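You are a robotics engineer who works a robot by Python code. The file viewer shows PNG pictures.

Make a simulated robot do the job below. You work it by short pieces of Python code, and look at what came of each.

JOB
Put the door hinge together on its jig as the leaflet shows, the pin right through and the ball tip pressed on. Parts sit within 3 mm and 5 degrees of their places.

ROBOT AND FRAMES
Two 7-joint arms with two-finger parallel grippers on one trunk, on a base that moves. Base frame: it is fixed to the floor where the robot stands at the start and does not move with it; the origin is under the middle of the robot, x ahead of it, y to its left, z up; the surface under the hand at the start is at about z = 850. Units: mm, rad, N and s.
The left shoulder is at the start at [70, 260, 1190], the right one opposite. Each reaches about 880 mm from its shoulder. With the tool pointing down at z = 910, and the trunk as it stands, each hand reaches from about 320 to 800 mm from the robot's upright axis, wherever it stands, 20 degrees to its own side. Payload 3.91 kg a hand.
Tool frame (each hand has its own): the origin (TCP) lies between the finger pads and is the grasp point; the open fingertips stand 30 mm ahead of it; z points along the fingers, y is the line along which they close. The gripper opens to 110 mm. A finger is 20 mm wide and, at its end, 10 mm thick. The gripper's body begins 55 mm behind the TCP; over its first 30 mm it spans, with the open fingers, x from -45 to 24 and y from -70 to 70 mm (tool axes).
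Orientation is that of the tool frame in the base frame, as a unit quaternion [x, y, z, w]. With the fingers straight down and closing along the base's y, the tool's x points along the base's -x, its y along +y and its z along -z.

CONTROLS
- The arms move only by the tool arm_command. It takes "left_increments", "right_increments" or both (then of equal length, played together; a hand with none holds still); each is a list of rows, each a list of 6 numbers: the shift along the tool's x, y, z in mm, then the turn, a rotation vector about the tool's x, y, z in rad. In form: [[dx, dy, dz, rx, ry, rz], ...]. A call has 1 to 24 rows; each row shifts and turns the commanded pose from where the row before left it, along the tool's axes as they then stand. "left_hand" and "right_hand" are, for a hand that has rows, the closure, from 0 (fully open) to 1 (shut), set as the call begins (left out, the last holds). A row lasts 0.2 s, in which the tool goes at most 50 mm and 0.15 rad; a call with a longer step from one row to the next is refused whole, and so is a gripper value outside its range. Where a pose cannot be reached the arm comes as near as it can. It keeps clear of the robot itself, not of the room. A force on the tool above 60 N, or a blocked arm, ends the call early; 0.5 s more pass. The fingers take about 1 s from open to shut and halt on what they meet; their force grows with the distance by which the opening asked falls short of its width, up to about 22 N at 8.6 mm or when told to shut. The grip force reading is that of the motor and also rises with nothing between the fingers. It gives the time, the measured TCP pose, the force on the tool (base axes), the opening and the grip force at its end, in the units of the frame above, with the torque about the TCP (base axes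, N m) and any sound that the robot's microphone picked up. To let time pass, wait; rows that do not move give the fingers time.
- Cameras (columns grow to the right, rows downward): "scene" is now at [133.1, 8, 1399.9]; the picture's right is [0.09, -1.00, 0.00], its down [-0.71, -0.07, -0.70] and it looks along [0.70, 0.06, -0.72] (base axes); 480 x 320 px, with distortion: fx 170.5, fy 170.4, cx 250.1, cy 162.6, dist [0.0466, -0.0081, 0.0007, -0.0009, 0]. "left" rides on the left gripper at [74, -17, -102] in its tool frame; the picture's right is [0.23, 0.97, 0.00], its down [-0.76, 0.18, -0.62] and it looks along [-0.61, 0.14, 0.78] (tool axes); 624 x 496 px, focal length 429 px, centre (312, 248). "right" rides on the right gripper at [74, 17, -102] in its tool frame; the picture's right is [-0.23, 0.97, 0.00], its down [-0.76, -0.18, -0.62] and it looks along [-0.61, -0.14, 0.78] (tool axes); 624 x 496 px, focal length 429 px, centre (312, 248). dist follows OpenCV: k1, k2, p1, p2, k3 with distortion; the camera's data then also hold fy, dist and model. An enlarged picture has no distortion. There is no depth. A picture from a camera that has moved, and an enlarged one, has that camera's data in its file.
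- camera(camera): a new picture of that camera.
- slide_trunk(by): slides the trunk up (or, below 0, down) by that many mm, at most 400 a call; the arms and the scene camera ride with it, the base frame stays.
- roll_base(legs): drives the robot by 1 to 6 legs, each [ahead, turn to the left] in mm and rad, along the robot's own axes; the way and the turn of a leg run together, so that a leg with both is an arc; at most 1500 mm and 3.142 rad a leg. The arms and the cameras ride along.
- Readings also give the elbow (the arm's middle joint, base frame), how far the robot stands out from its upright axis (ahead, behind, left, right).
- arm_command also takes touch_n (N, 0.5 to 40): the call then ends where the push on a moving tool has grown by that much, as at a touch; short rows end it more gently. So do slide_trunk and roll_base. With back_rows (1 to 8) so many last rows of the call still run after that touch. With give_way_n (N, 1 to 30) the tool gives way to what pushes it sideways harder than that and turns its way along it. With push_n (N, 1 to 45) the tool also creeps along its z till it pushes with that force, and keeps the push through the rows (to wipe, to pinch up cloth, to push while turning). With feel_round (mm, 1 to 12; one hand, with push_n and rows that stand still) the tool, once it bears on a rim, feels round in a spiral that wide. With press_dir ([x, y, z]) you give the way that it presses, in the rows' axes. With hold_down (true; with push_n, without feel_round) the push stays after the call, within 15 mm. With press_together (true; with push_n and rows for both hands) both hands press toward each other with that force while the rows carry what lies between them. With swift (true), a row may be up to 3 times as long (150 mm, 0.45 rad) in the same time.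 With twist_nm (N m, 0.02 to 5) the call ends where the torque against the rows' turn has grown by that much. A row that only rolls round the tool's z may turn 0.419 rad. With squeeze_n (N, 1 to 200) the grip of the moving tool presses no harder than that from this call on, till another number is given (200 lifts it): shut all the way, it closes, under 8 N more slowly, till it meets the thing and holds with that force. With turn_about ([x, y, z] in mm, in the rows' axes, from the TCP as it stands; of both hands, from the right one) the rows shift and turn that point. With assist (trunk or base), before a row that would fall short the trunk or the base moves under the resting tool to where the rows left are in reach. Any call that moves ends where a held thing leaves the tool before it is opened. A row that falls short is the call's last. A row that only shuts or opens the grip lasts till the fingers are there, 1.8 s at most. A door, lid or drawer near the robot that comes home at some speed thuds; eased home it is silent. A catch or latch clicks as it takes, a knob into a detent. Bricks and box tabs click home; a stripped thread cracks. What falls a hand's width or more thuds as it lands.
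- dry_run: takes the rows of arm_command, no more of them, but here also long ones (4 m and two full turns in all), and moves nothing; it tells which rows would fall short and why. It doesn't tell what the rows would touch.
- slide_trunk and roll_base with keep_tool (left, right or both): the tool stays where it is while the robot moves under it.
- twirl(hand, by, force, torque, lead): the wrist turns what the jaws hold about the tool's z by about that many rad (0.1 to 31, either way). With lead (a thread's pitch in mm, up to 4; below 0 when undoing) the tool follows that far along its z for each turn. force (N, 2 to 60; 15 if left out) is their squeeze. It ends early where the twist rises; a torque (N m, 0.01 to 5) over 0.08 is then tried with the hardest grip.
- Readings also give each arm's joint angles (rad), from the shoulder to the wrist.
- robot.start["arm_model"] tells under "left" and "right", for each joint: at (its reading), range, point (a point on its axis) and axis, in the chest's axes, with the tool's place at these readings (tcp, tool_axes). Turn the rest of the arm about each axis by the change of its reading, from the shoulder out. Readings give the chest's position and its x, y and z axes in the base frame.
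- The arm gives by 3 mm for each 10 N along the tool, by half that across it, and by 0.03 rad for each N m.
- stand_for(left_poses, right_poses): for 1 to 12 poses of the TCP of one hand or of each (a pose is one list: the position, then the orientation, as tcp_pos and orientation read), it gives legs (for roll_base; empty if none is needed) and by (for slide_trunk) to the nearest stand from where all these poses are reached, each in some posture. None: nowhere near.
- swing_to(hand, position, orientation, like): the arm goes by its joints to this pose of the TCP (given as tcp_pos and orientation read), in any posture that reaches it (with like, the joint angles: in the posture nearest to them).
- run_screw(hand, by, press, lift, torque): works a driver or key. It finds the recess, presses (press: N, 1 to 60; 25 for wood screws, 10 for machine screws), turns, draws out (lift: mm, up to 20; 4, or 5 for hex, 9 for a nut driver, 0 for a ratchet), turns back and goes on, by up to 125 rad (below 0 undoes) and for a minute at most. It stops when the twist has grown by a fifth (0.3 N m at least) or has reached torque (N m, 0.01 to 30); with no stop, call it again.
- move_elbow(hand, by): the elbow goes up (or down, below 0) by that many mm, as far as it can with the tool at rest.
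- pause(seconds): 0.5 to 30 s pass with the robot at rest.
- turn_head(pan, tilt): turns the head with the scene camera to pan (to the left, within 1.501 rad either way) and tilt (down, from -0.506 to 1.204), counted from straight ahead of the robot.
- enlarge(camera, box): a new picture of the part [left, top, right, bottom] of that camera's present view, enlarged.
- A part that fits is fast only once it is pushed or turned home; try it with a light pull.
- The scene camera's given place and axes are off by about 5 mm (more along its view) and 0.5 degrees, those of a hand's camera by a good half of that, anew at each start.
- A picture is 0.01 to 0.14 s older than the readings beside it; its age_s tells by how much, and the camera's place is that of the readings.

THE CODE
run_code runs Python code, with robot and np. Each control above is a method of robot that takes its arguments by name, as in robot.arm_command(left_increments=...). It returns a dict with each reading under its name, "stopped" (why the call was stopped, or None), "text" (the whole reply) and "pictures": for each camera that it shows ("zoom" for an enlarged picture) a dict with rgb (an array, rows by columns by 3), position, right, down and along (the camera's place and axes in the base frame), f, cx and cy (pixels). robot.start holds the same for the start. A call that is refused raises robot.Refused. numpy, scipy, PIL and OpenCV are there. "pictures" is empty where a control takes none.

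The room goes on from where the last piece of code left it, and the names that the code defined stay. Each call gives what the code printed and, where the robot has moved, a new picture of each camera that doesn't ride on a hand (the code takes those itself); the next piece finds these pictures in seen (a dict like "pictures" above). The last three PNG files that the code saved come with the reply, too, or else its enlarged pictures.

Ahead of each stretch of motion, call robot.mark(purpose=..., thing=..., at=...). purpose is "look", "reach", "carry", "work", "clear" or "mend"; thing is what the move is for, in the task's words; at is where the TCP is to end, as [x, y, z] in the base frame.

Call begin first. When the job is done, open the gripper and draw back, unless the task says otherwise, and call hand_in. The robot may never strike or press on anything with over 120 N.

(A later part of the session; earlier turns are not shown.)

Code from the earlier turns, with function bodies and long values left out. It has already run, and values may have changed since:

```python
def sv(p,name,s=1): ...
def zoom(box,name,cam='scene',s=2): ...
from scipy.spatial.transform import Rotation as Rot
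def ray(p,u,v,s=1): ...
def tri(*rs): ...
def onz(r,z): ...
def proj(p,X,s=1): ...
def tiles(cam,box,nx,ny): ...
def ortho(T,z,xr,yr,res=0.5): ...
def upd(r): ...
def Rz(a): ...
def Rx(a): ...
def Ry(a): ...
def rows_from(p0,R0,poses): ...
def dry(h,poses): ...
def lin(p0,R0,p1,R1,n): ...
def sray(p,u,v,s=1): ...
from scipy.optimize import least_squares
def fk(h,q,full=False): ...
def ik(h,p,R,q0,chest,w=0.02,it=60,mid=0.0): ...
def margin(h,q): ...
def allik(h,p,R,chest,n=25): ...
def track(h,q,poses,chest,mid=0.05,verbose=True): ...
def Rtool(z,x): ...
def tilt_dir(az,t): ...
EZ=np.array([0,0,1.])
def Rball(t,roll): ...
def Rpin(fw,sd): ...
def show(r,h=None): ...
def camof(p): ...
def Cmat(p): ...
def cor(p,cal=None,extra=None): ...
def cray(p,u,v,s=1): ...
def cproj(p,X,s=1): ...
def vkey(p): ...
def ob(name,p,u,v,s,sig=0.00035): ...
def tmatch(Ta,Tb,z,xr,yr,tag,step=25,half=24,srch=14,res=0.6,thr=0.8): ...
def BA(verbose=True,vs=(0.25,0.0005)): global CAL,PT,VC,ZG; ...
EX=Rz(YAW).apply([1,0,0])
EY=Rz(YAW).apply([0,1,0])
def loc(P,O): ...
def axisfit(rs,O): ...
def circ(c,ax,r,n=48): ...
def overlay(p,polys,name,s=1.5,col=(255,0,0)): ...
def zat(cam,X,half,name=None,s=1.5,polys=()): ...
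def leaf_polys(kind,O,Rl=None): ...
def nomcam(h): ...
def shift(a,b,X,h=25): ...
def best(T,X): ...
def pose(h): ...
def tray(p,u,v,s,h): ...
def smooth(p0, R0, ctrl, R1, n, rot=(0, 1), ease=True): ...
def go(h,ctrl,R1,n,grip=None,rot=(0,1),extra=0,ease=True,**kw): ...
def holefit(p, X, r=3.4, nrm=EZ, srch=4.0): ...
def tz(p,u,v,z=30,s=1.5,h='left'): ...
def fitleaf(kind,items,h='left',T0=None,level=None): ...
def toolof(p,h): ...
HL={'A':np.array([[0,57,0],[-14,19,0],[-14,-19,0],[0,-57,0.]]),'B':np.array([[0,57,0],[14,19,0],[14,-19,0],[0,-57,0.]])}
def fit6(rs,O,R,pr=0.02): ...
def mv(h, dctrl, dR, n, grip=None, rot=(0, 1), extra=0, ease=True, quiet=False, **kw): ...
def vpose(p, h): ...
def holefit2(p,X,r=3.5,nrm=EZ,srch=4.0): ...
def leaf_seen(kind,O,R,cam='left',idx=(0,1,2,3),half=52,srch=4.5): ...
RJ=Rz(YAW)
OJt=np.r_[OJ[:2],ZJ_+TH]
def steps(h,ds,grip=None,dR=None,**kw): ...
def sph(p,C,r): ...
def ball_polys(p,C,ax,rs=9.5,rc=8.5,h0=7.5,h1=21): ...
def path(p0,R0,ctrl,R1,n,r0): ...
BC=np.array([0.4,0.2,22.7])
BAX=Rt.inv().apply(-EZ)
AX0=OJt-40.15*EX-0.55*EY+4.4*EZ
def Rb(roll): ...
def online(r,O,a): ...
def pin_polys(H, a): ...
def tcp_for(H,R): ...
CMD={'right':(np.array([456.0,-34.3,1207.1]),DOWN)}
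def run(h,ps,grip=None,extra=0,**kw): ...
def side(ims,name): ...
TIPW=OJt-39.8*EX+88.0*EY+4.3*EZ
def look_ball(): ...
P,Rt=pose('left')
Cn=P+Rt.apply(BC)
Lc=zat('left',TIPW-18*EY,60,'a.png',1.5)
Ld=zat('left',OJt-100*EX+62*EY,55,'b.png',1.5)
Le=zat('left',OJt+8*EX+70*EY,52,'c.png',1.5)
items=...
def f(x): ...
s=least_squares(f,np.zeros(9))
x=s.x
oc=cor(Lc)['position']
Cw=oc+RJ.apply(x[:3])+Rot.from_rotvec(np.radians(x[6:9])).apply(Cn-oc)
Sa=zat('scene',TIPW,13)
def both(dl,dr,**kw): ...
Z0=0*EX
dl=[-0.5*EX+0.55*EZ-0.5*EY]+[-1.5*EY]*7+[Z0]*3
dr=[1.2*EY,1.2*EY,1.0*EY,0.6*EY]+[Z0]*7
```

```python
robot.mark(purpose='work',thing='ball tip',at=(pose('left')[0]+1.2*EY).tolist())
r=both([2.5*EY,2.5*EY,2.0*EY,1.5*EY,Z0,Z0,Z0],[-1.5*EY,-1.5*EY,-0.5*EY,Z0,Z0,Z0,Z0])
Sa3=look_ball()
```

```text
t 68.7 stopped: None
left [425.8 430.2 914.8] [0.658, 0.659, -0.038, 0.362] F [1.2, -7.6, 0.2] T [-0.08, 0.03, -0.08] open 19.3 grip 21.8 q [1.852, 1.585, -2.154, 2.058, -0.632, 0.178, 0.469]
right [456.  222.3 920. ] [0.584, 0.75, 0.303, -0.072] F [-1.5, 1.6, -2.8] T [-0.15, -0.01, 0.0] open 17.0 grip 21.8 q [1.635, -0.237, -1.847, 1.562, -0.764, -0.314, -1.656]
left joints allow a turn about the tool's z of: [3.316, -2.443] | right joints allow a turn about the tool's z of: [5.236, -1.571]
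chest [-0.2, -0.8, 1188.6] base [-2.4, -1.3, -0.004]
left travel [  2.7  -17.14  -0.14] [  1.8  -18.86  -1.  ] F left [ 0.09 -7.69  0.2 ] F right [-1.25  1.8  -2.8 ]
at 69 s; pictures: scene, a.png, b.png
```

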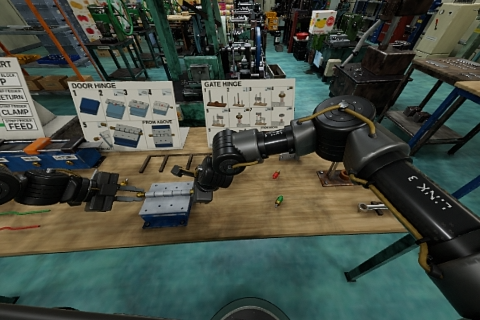

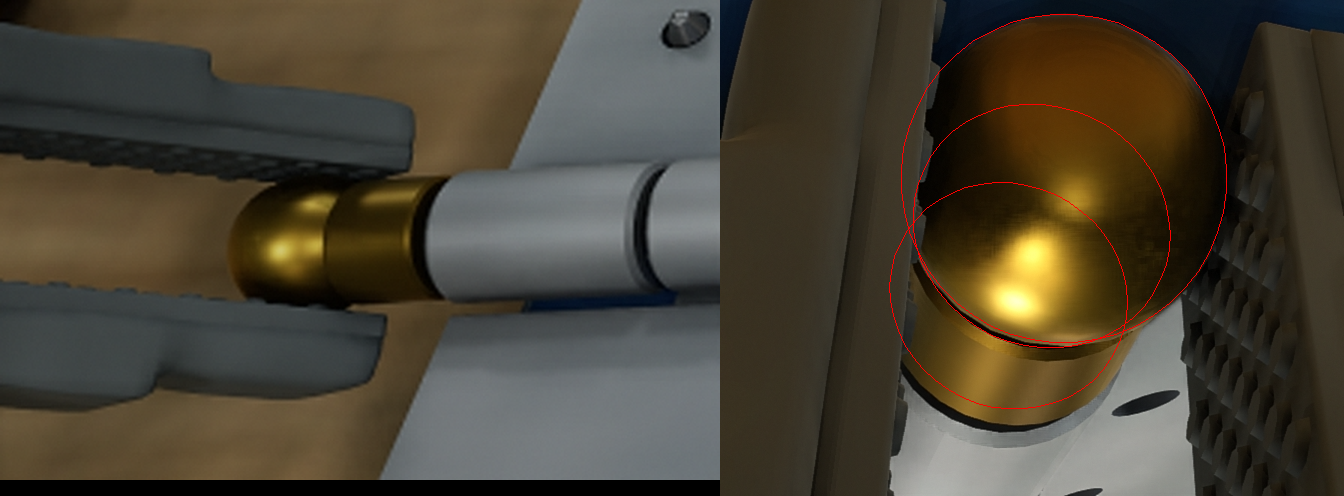

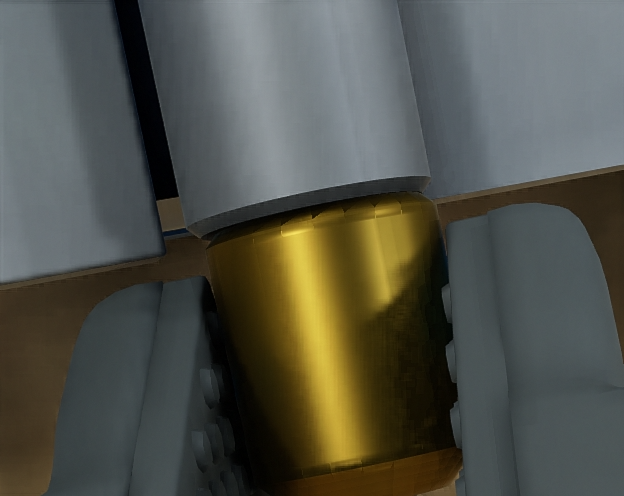

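```python
Pl,Rl=pose('left');Pr,Rr=pose('right')
robot.mark(purpose='clear',thing='ball tip and hinge pin',at=Pl.tolist())
r=robot.arm_command(left_increments=[[0]*6],right_increments=[[0]*6],left_hand=1-44/110,right_hand=1-42/110);show(r)
zl=Rl.apply([0,0,1]);zr=Rr.apply([0,0,1])
Gl=Pl+55*EY+120*EZ-15*EX;Gr=Pr-110*EY+120*EZ-10*EX
psl=smooth(Pl,Rl,[Pl-55*zl,Gl],Rl,7);psr=smooth(Pr,Rr,[Pr-55*zr,Gr],Rr,7)
L=rows_from(Pl,Rl,psl);R_=rows_from(Pr,Rr,psr)
t=robot.dry_run(left_increments=L,right_increments=R_)['text'];print(t)
if t.startswith('every'):
    robot.mark(purpose='clear',thing='door hinge',at=Gl.tolist())
    r=robot.arm_command(left_increments=L,right_increments=R_,left_hand=0.0,right_hand=0.0);show(r)
SF=zat('scene',AX0-8*EX,44,'a.png',2.5)
LF=robot.camera(camera='left')['pictures']['left'];LF['cam']='left';sv(LF,'b.png',1.5)
SS=robot.camera(camera='scene')['pictures']['scene'];sv(SS,'c.png',3)
```

```text
t 70.3 stopped: None
left [425.9 430.5 914.3] [0.658, 0.659, -0.038, 0.362] F [0.3, -0.3, -0.5] T [-0.03, 0.01, 0.0] open 44.3 grip 0.2 q [1.85, 1.583, -2.154, 2.056, -0.628, 0.178, 0.471]
right [456.3 222.5 920. ] [0.584, 0.75, 0.303, -0.072] F [0.2, -0.7, 0.0] T [0.01, 0.04, 0.02] open 42.2 grip 0.1 q [1.635, -0.236, -1.847, 1.562, -0.764, -0.312, -1.658]
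left joints allow a turn about the tool's z of: [3.491, -2.443] | right joints allow a turn about the tool's z of: [5.236, -1.571]
chest [-0.4, -0.2, 1188.6] base [-2.4, -1.3, -0.004]
every row is in reach
t 72.1 stopped: None
left [ 403.1  485.6 1034.9] [0.659, 0.66, -0.036, 0.359] F [0.4, -0.3, -0.6] T [-0.02, 0.0, 0.02] open 110.0 grip 0.1 q [2.0, 1.71, -1.742, 2.028, -1.154, 0.417, 0.485]
right [ 463.6  110.9 1039.6] [0.583, 0.75, 0.304, -0.072] F [0.4, -0.5, -0.1] T [-0.01, 0.0, 0.0] open 109.5 grip 0.1 q [1.859, 0.08, -1.688, 1.923, -0.906, -0.187, -1.529]
left joints allow a turn about the tool's z of: [3.491, -2.443] | right joints allow a turn about the tool's z of: [4.538, -1.571]
chest [-0.5, -0.7, 1188.6] base [-2.4, -1.3, -0.004]
at 72 s; pictures: scene, a.png, b.png, c.png
```

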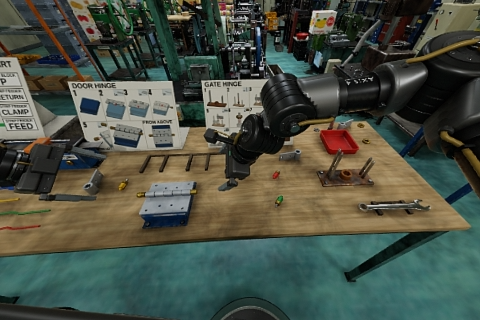

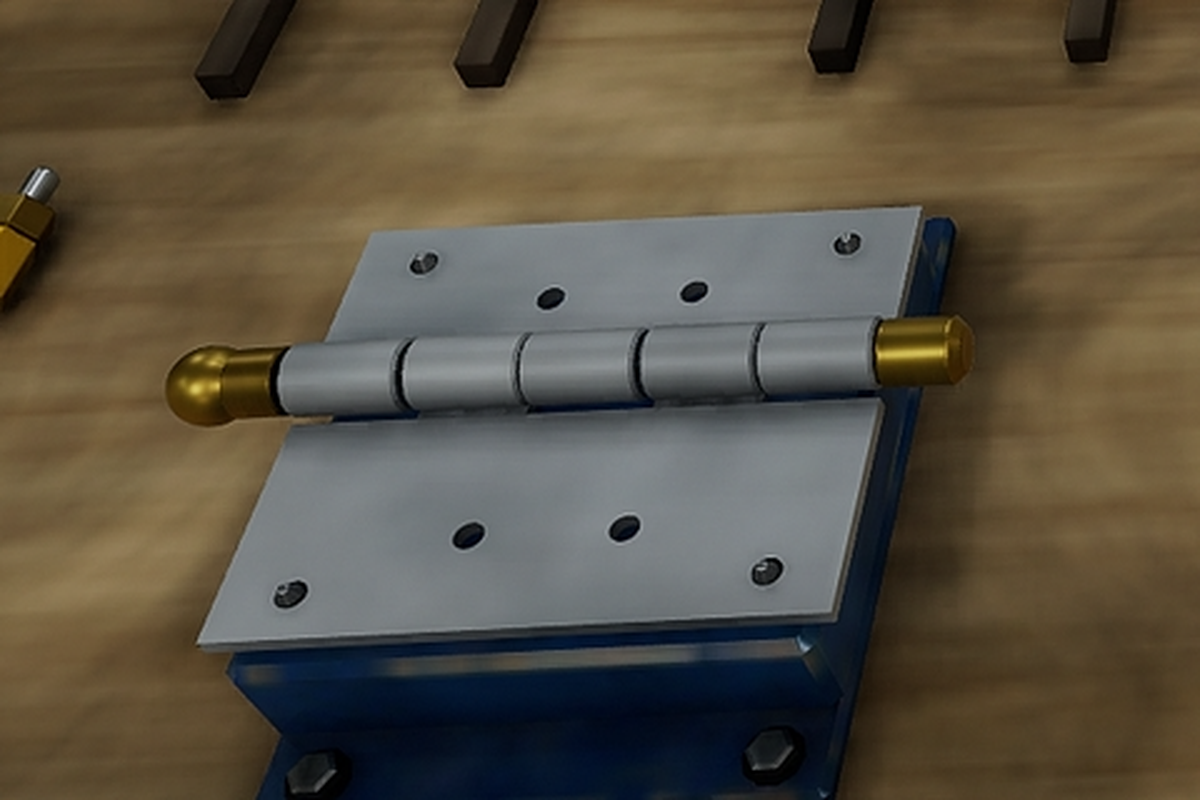

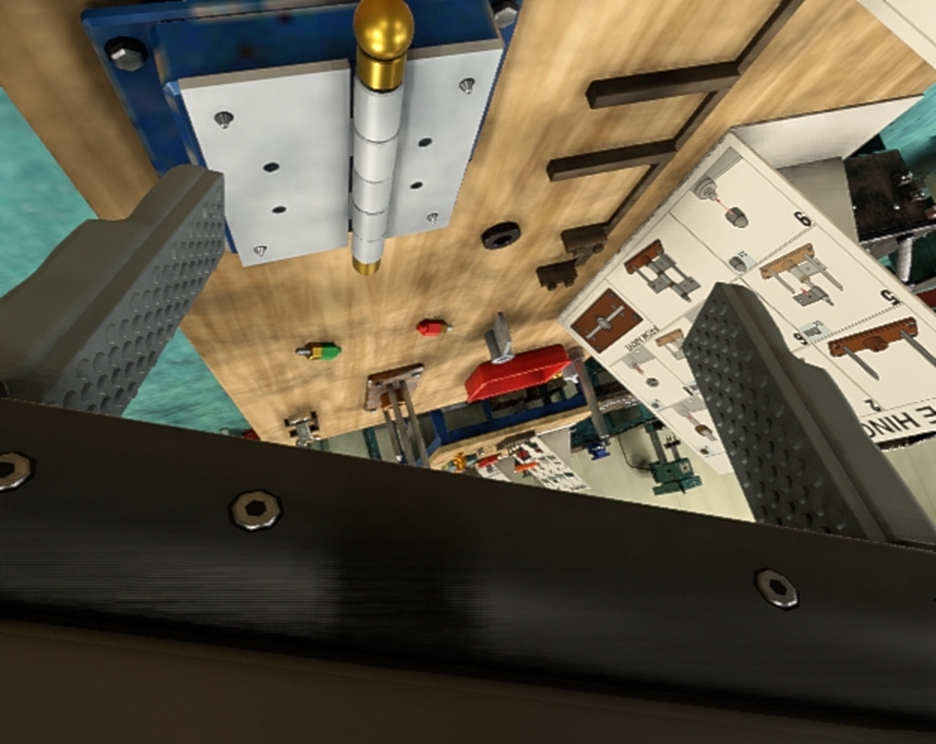

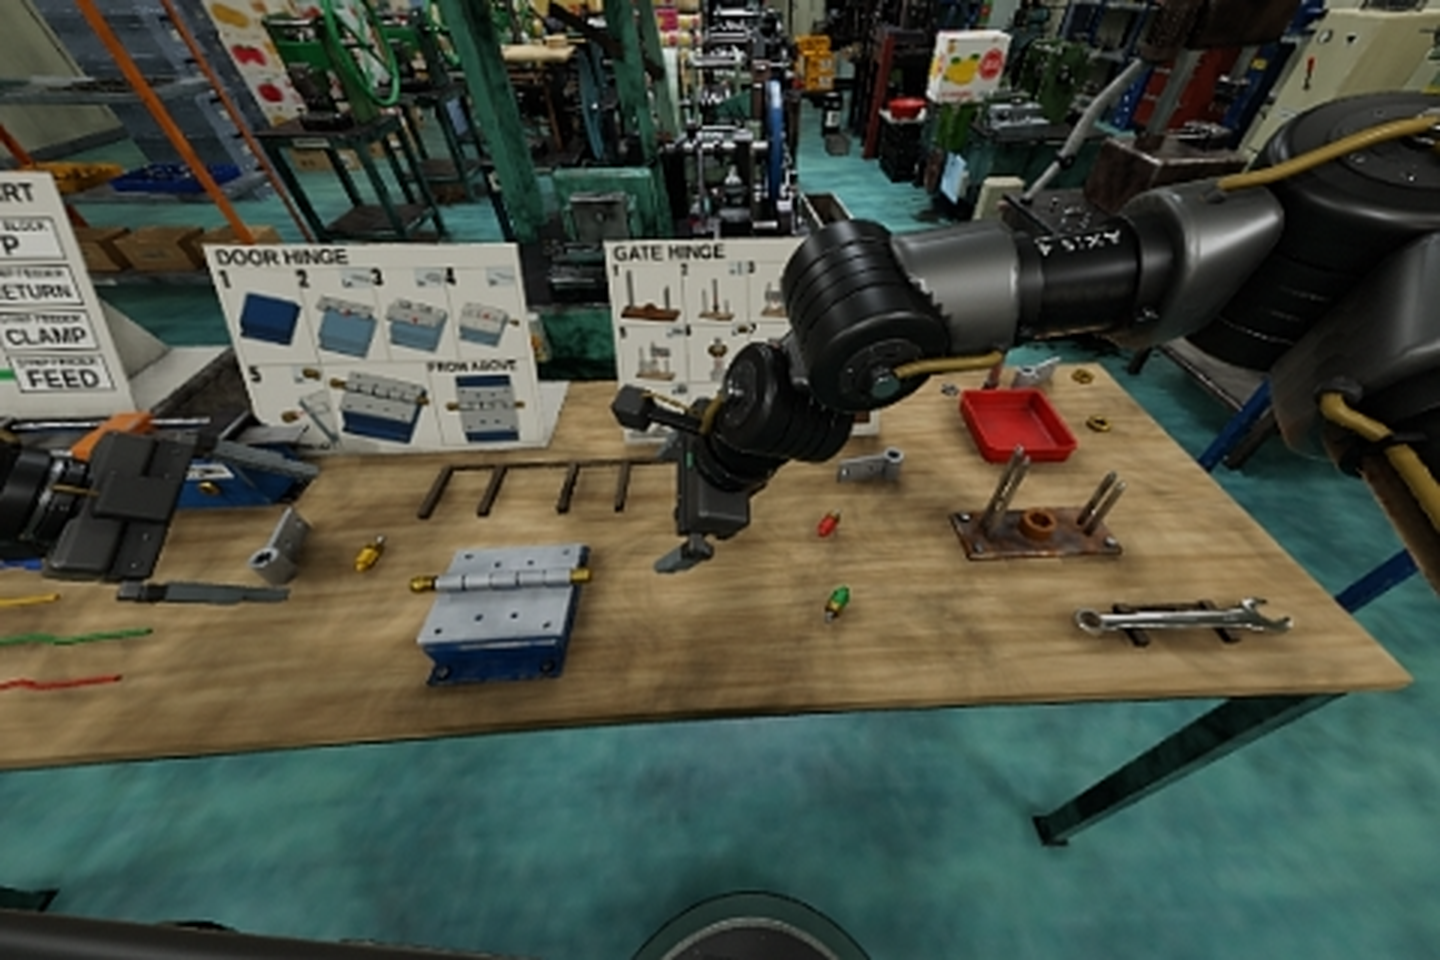

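```python
AXE=OJt-40*EX+4.35*EZ
def nominal(p): return leaf_polys('A',OJt)[:6]+leaf_polys('B',OJt-100*EX)[:6]+pin_polys(AXE-75*EY,EY)[:3]+ball_polys(p,AXE+97*EY,-EY,10.35,8.7)+[circ(PT['peg:%d'%i],EZ,1.0) for i in range(4)]
overlay(SF,nominal(SF),'a.png',2.5)
LZ=zat('left',OJt-50*EX+20*EY,125);overlay(LZ,nominal(LZ),'b.png',2)
for k,O_ in(('A',OJt),('B',OJt-100*EX)):
    for i in(1,2):
        X=O_+RJ.apply(HL[k][i]);print(k,i,loc(holefit2(SF,X,3.55)[1],X))
zoom([68,80,184,152],'c.png');
```

```text
A 1 [0.61 0.91 0.  ]
A 2 [0.73 0.98 0.  ]
B 1 [0.76 0.33 0.  ]
B 2 [0.69 0.38 0.  ]
at 72 s; pictures: a.png, b.png, c.png
```

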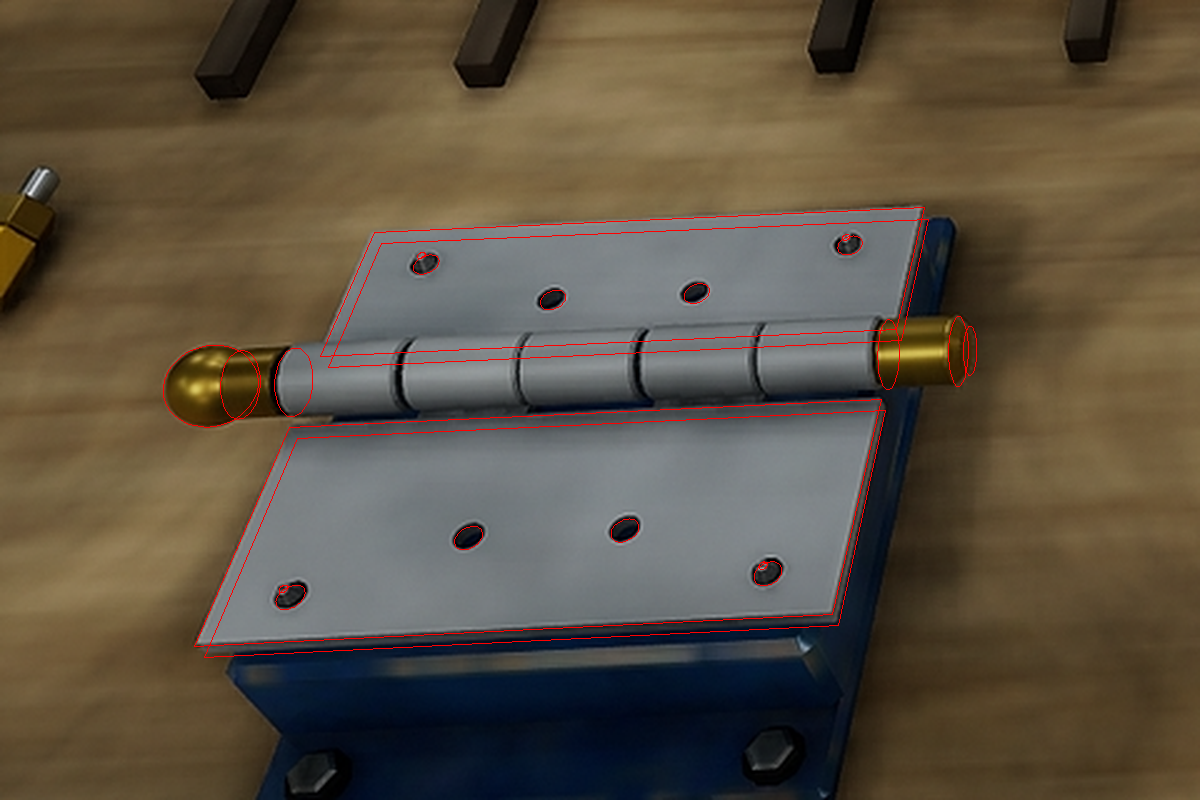

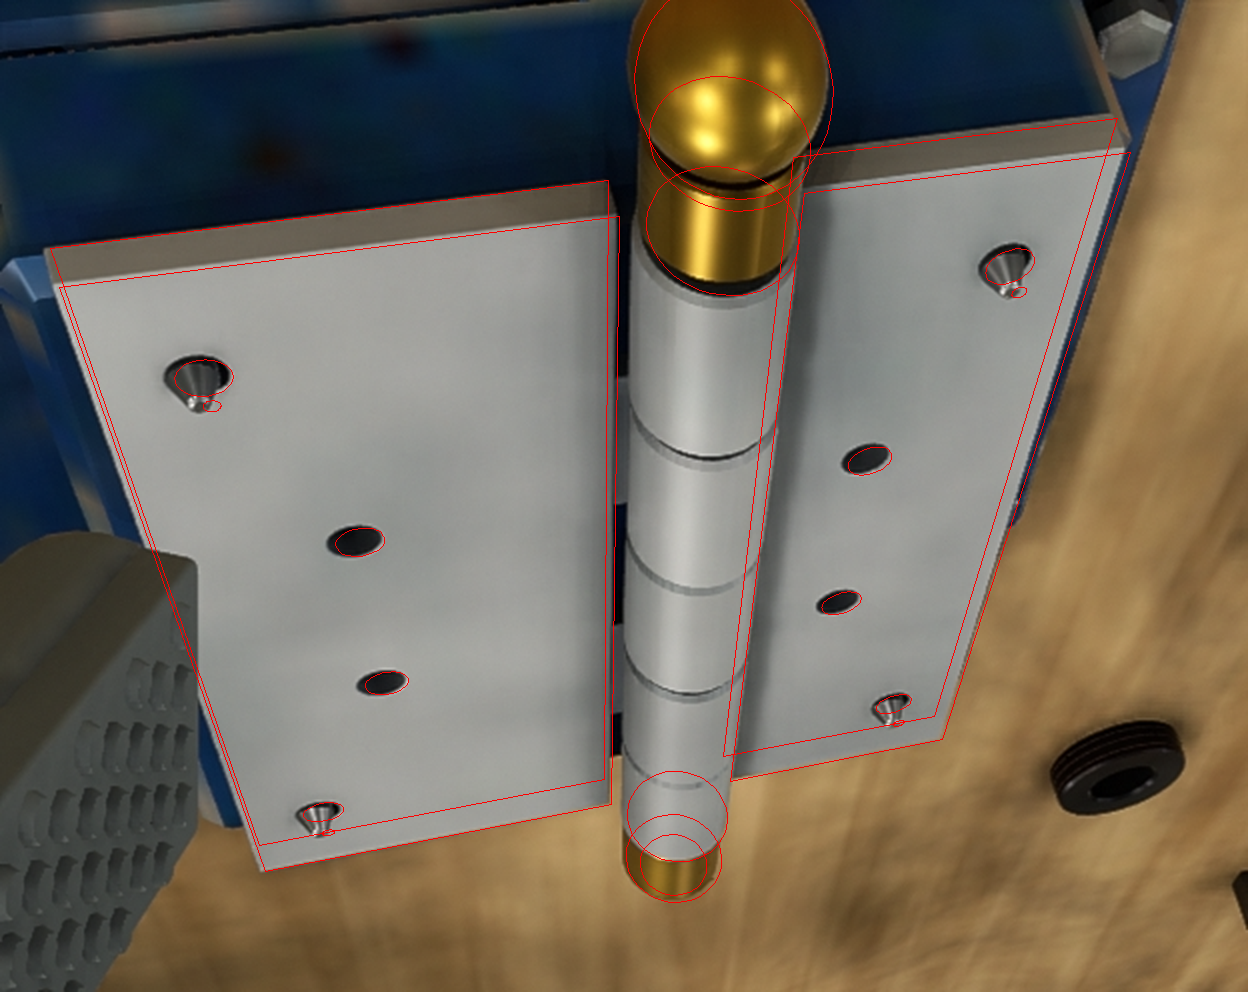

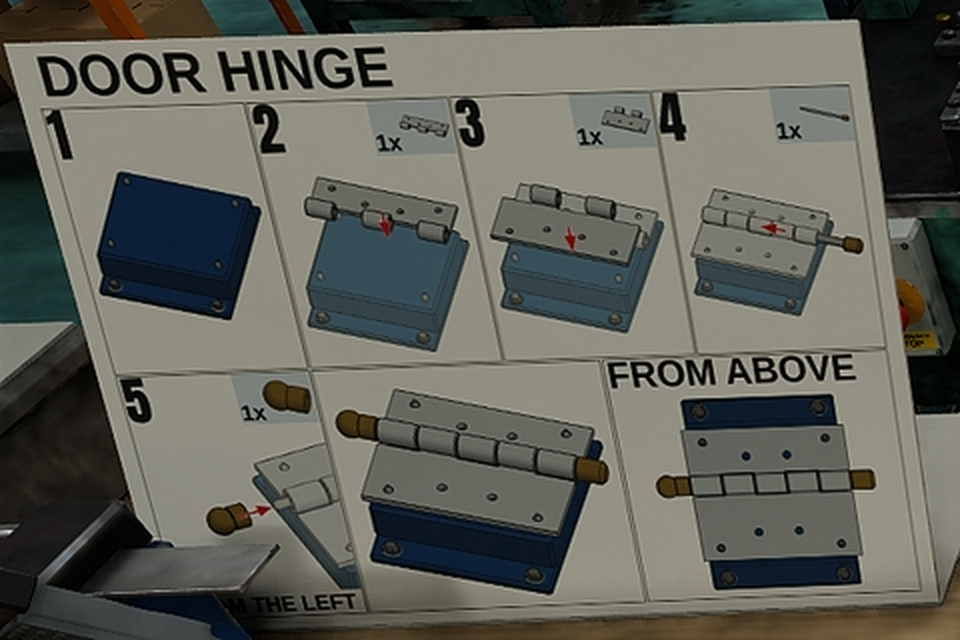

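Request:
hand_in()

```text
Handed in.
```

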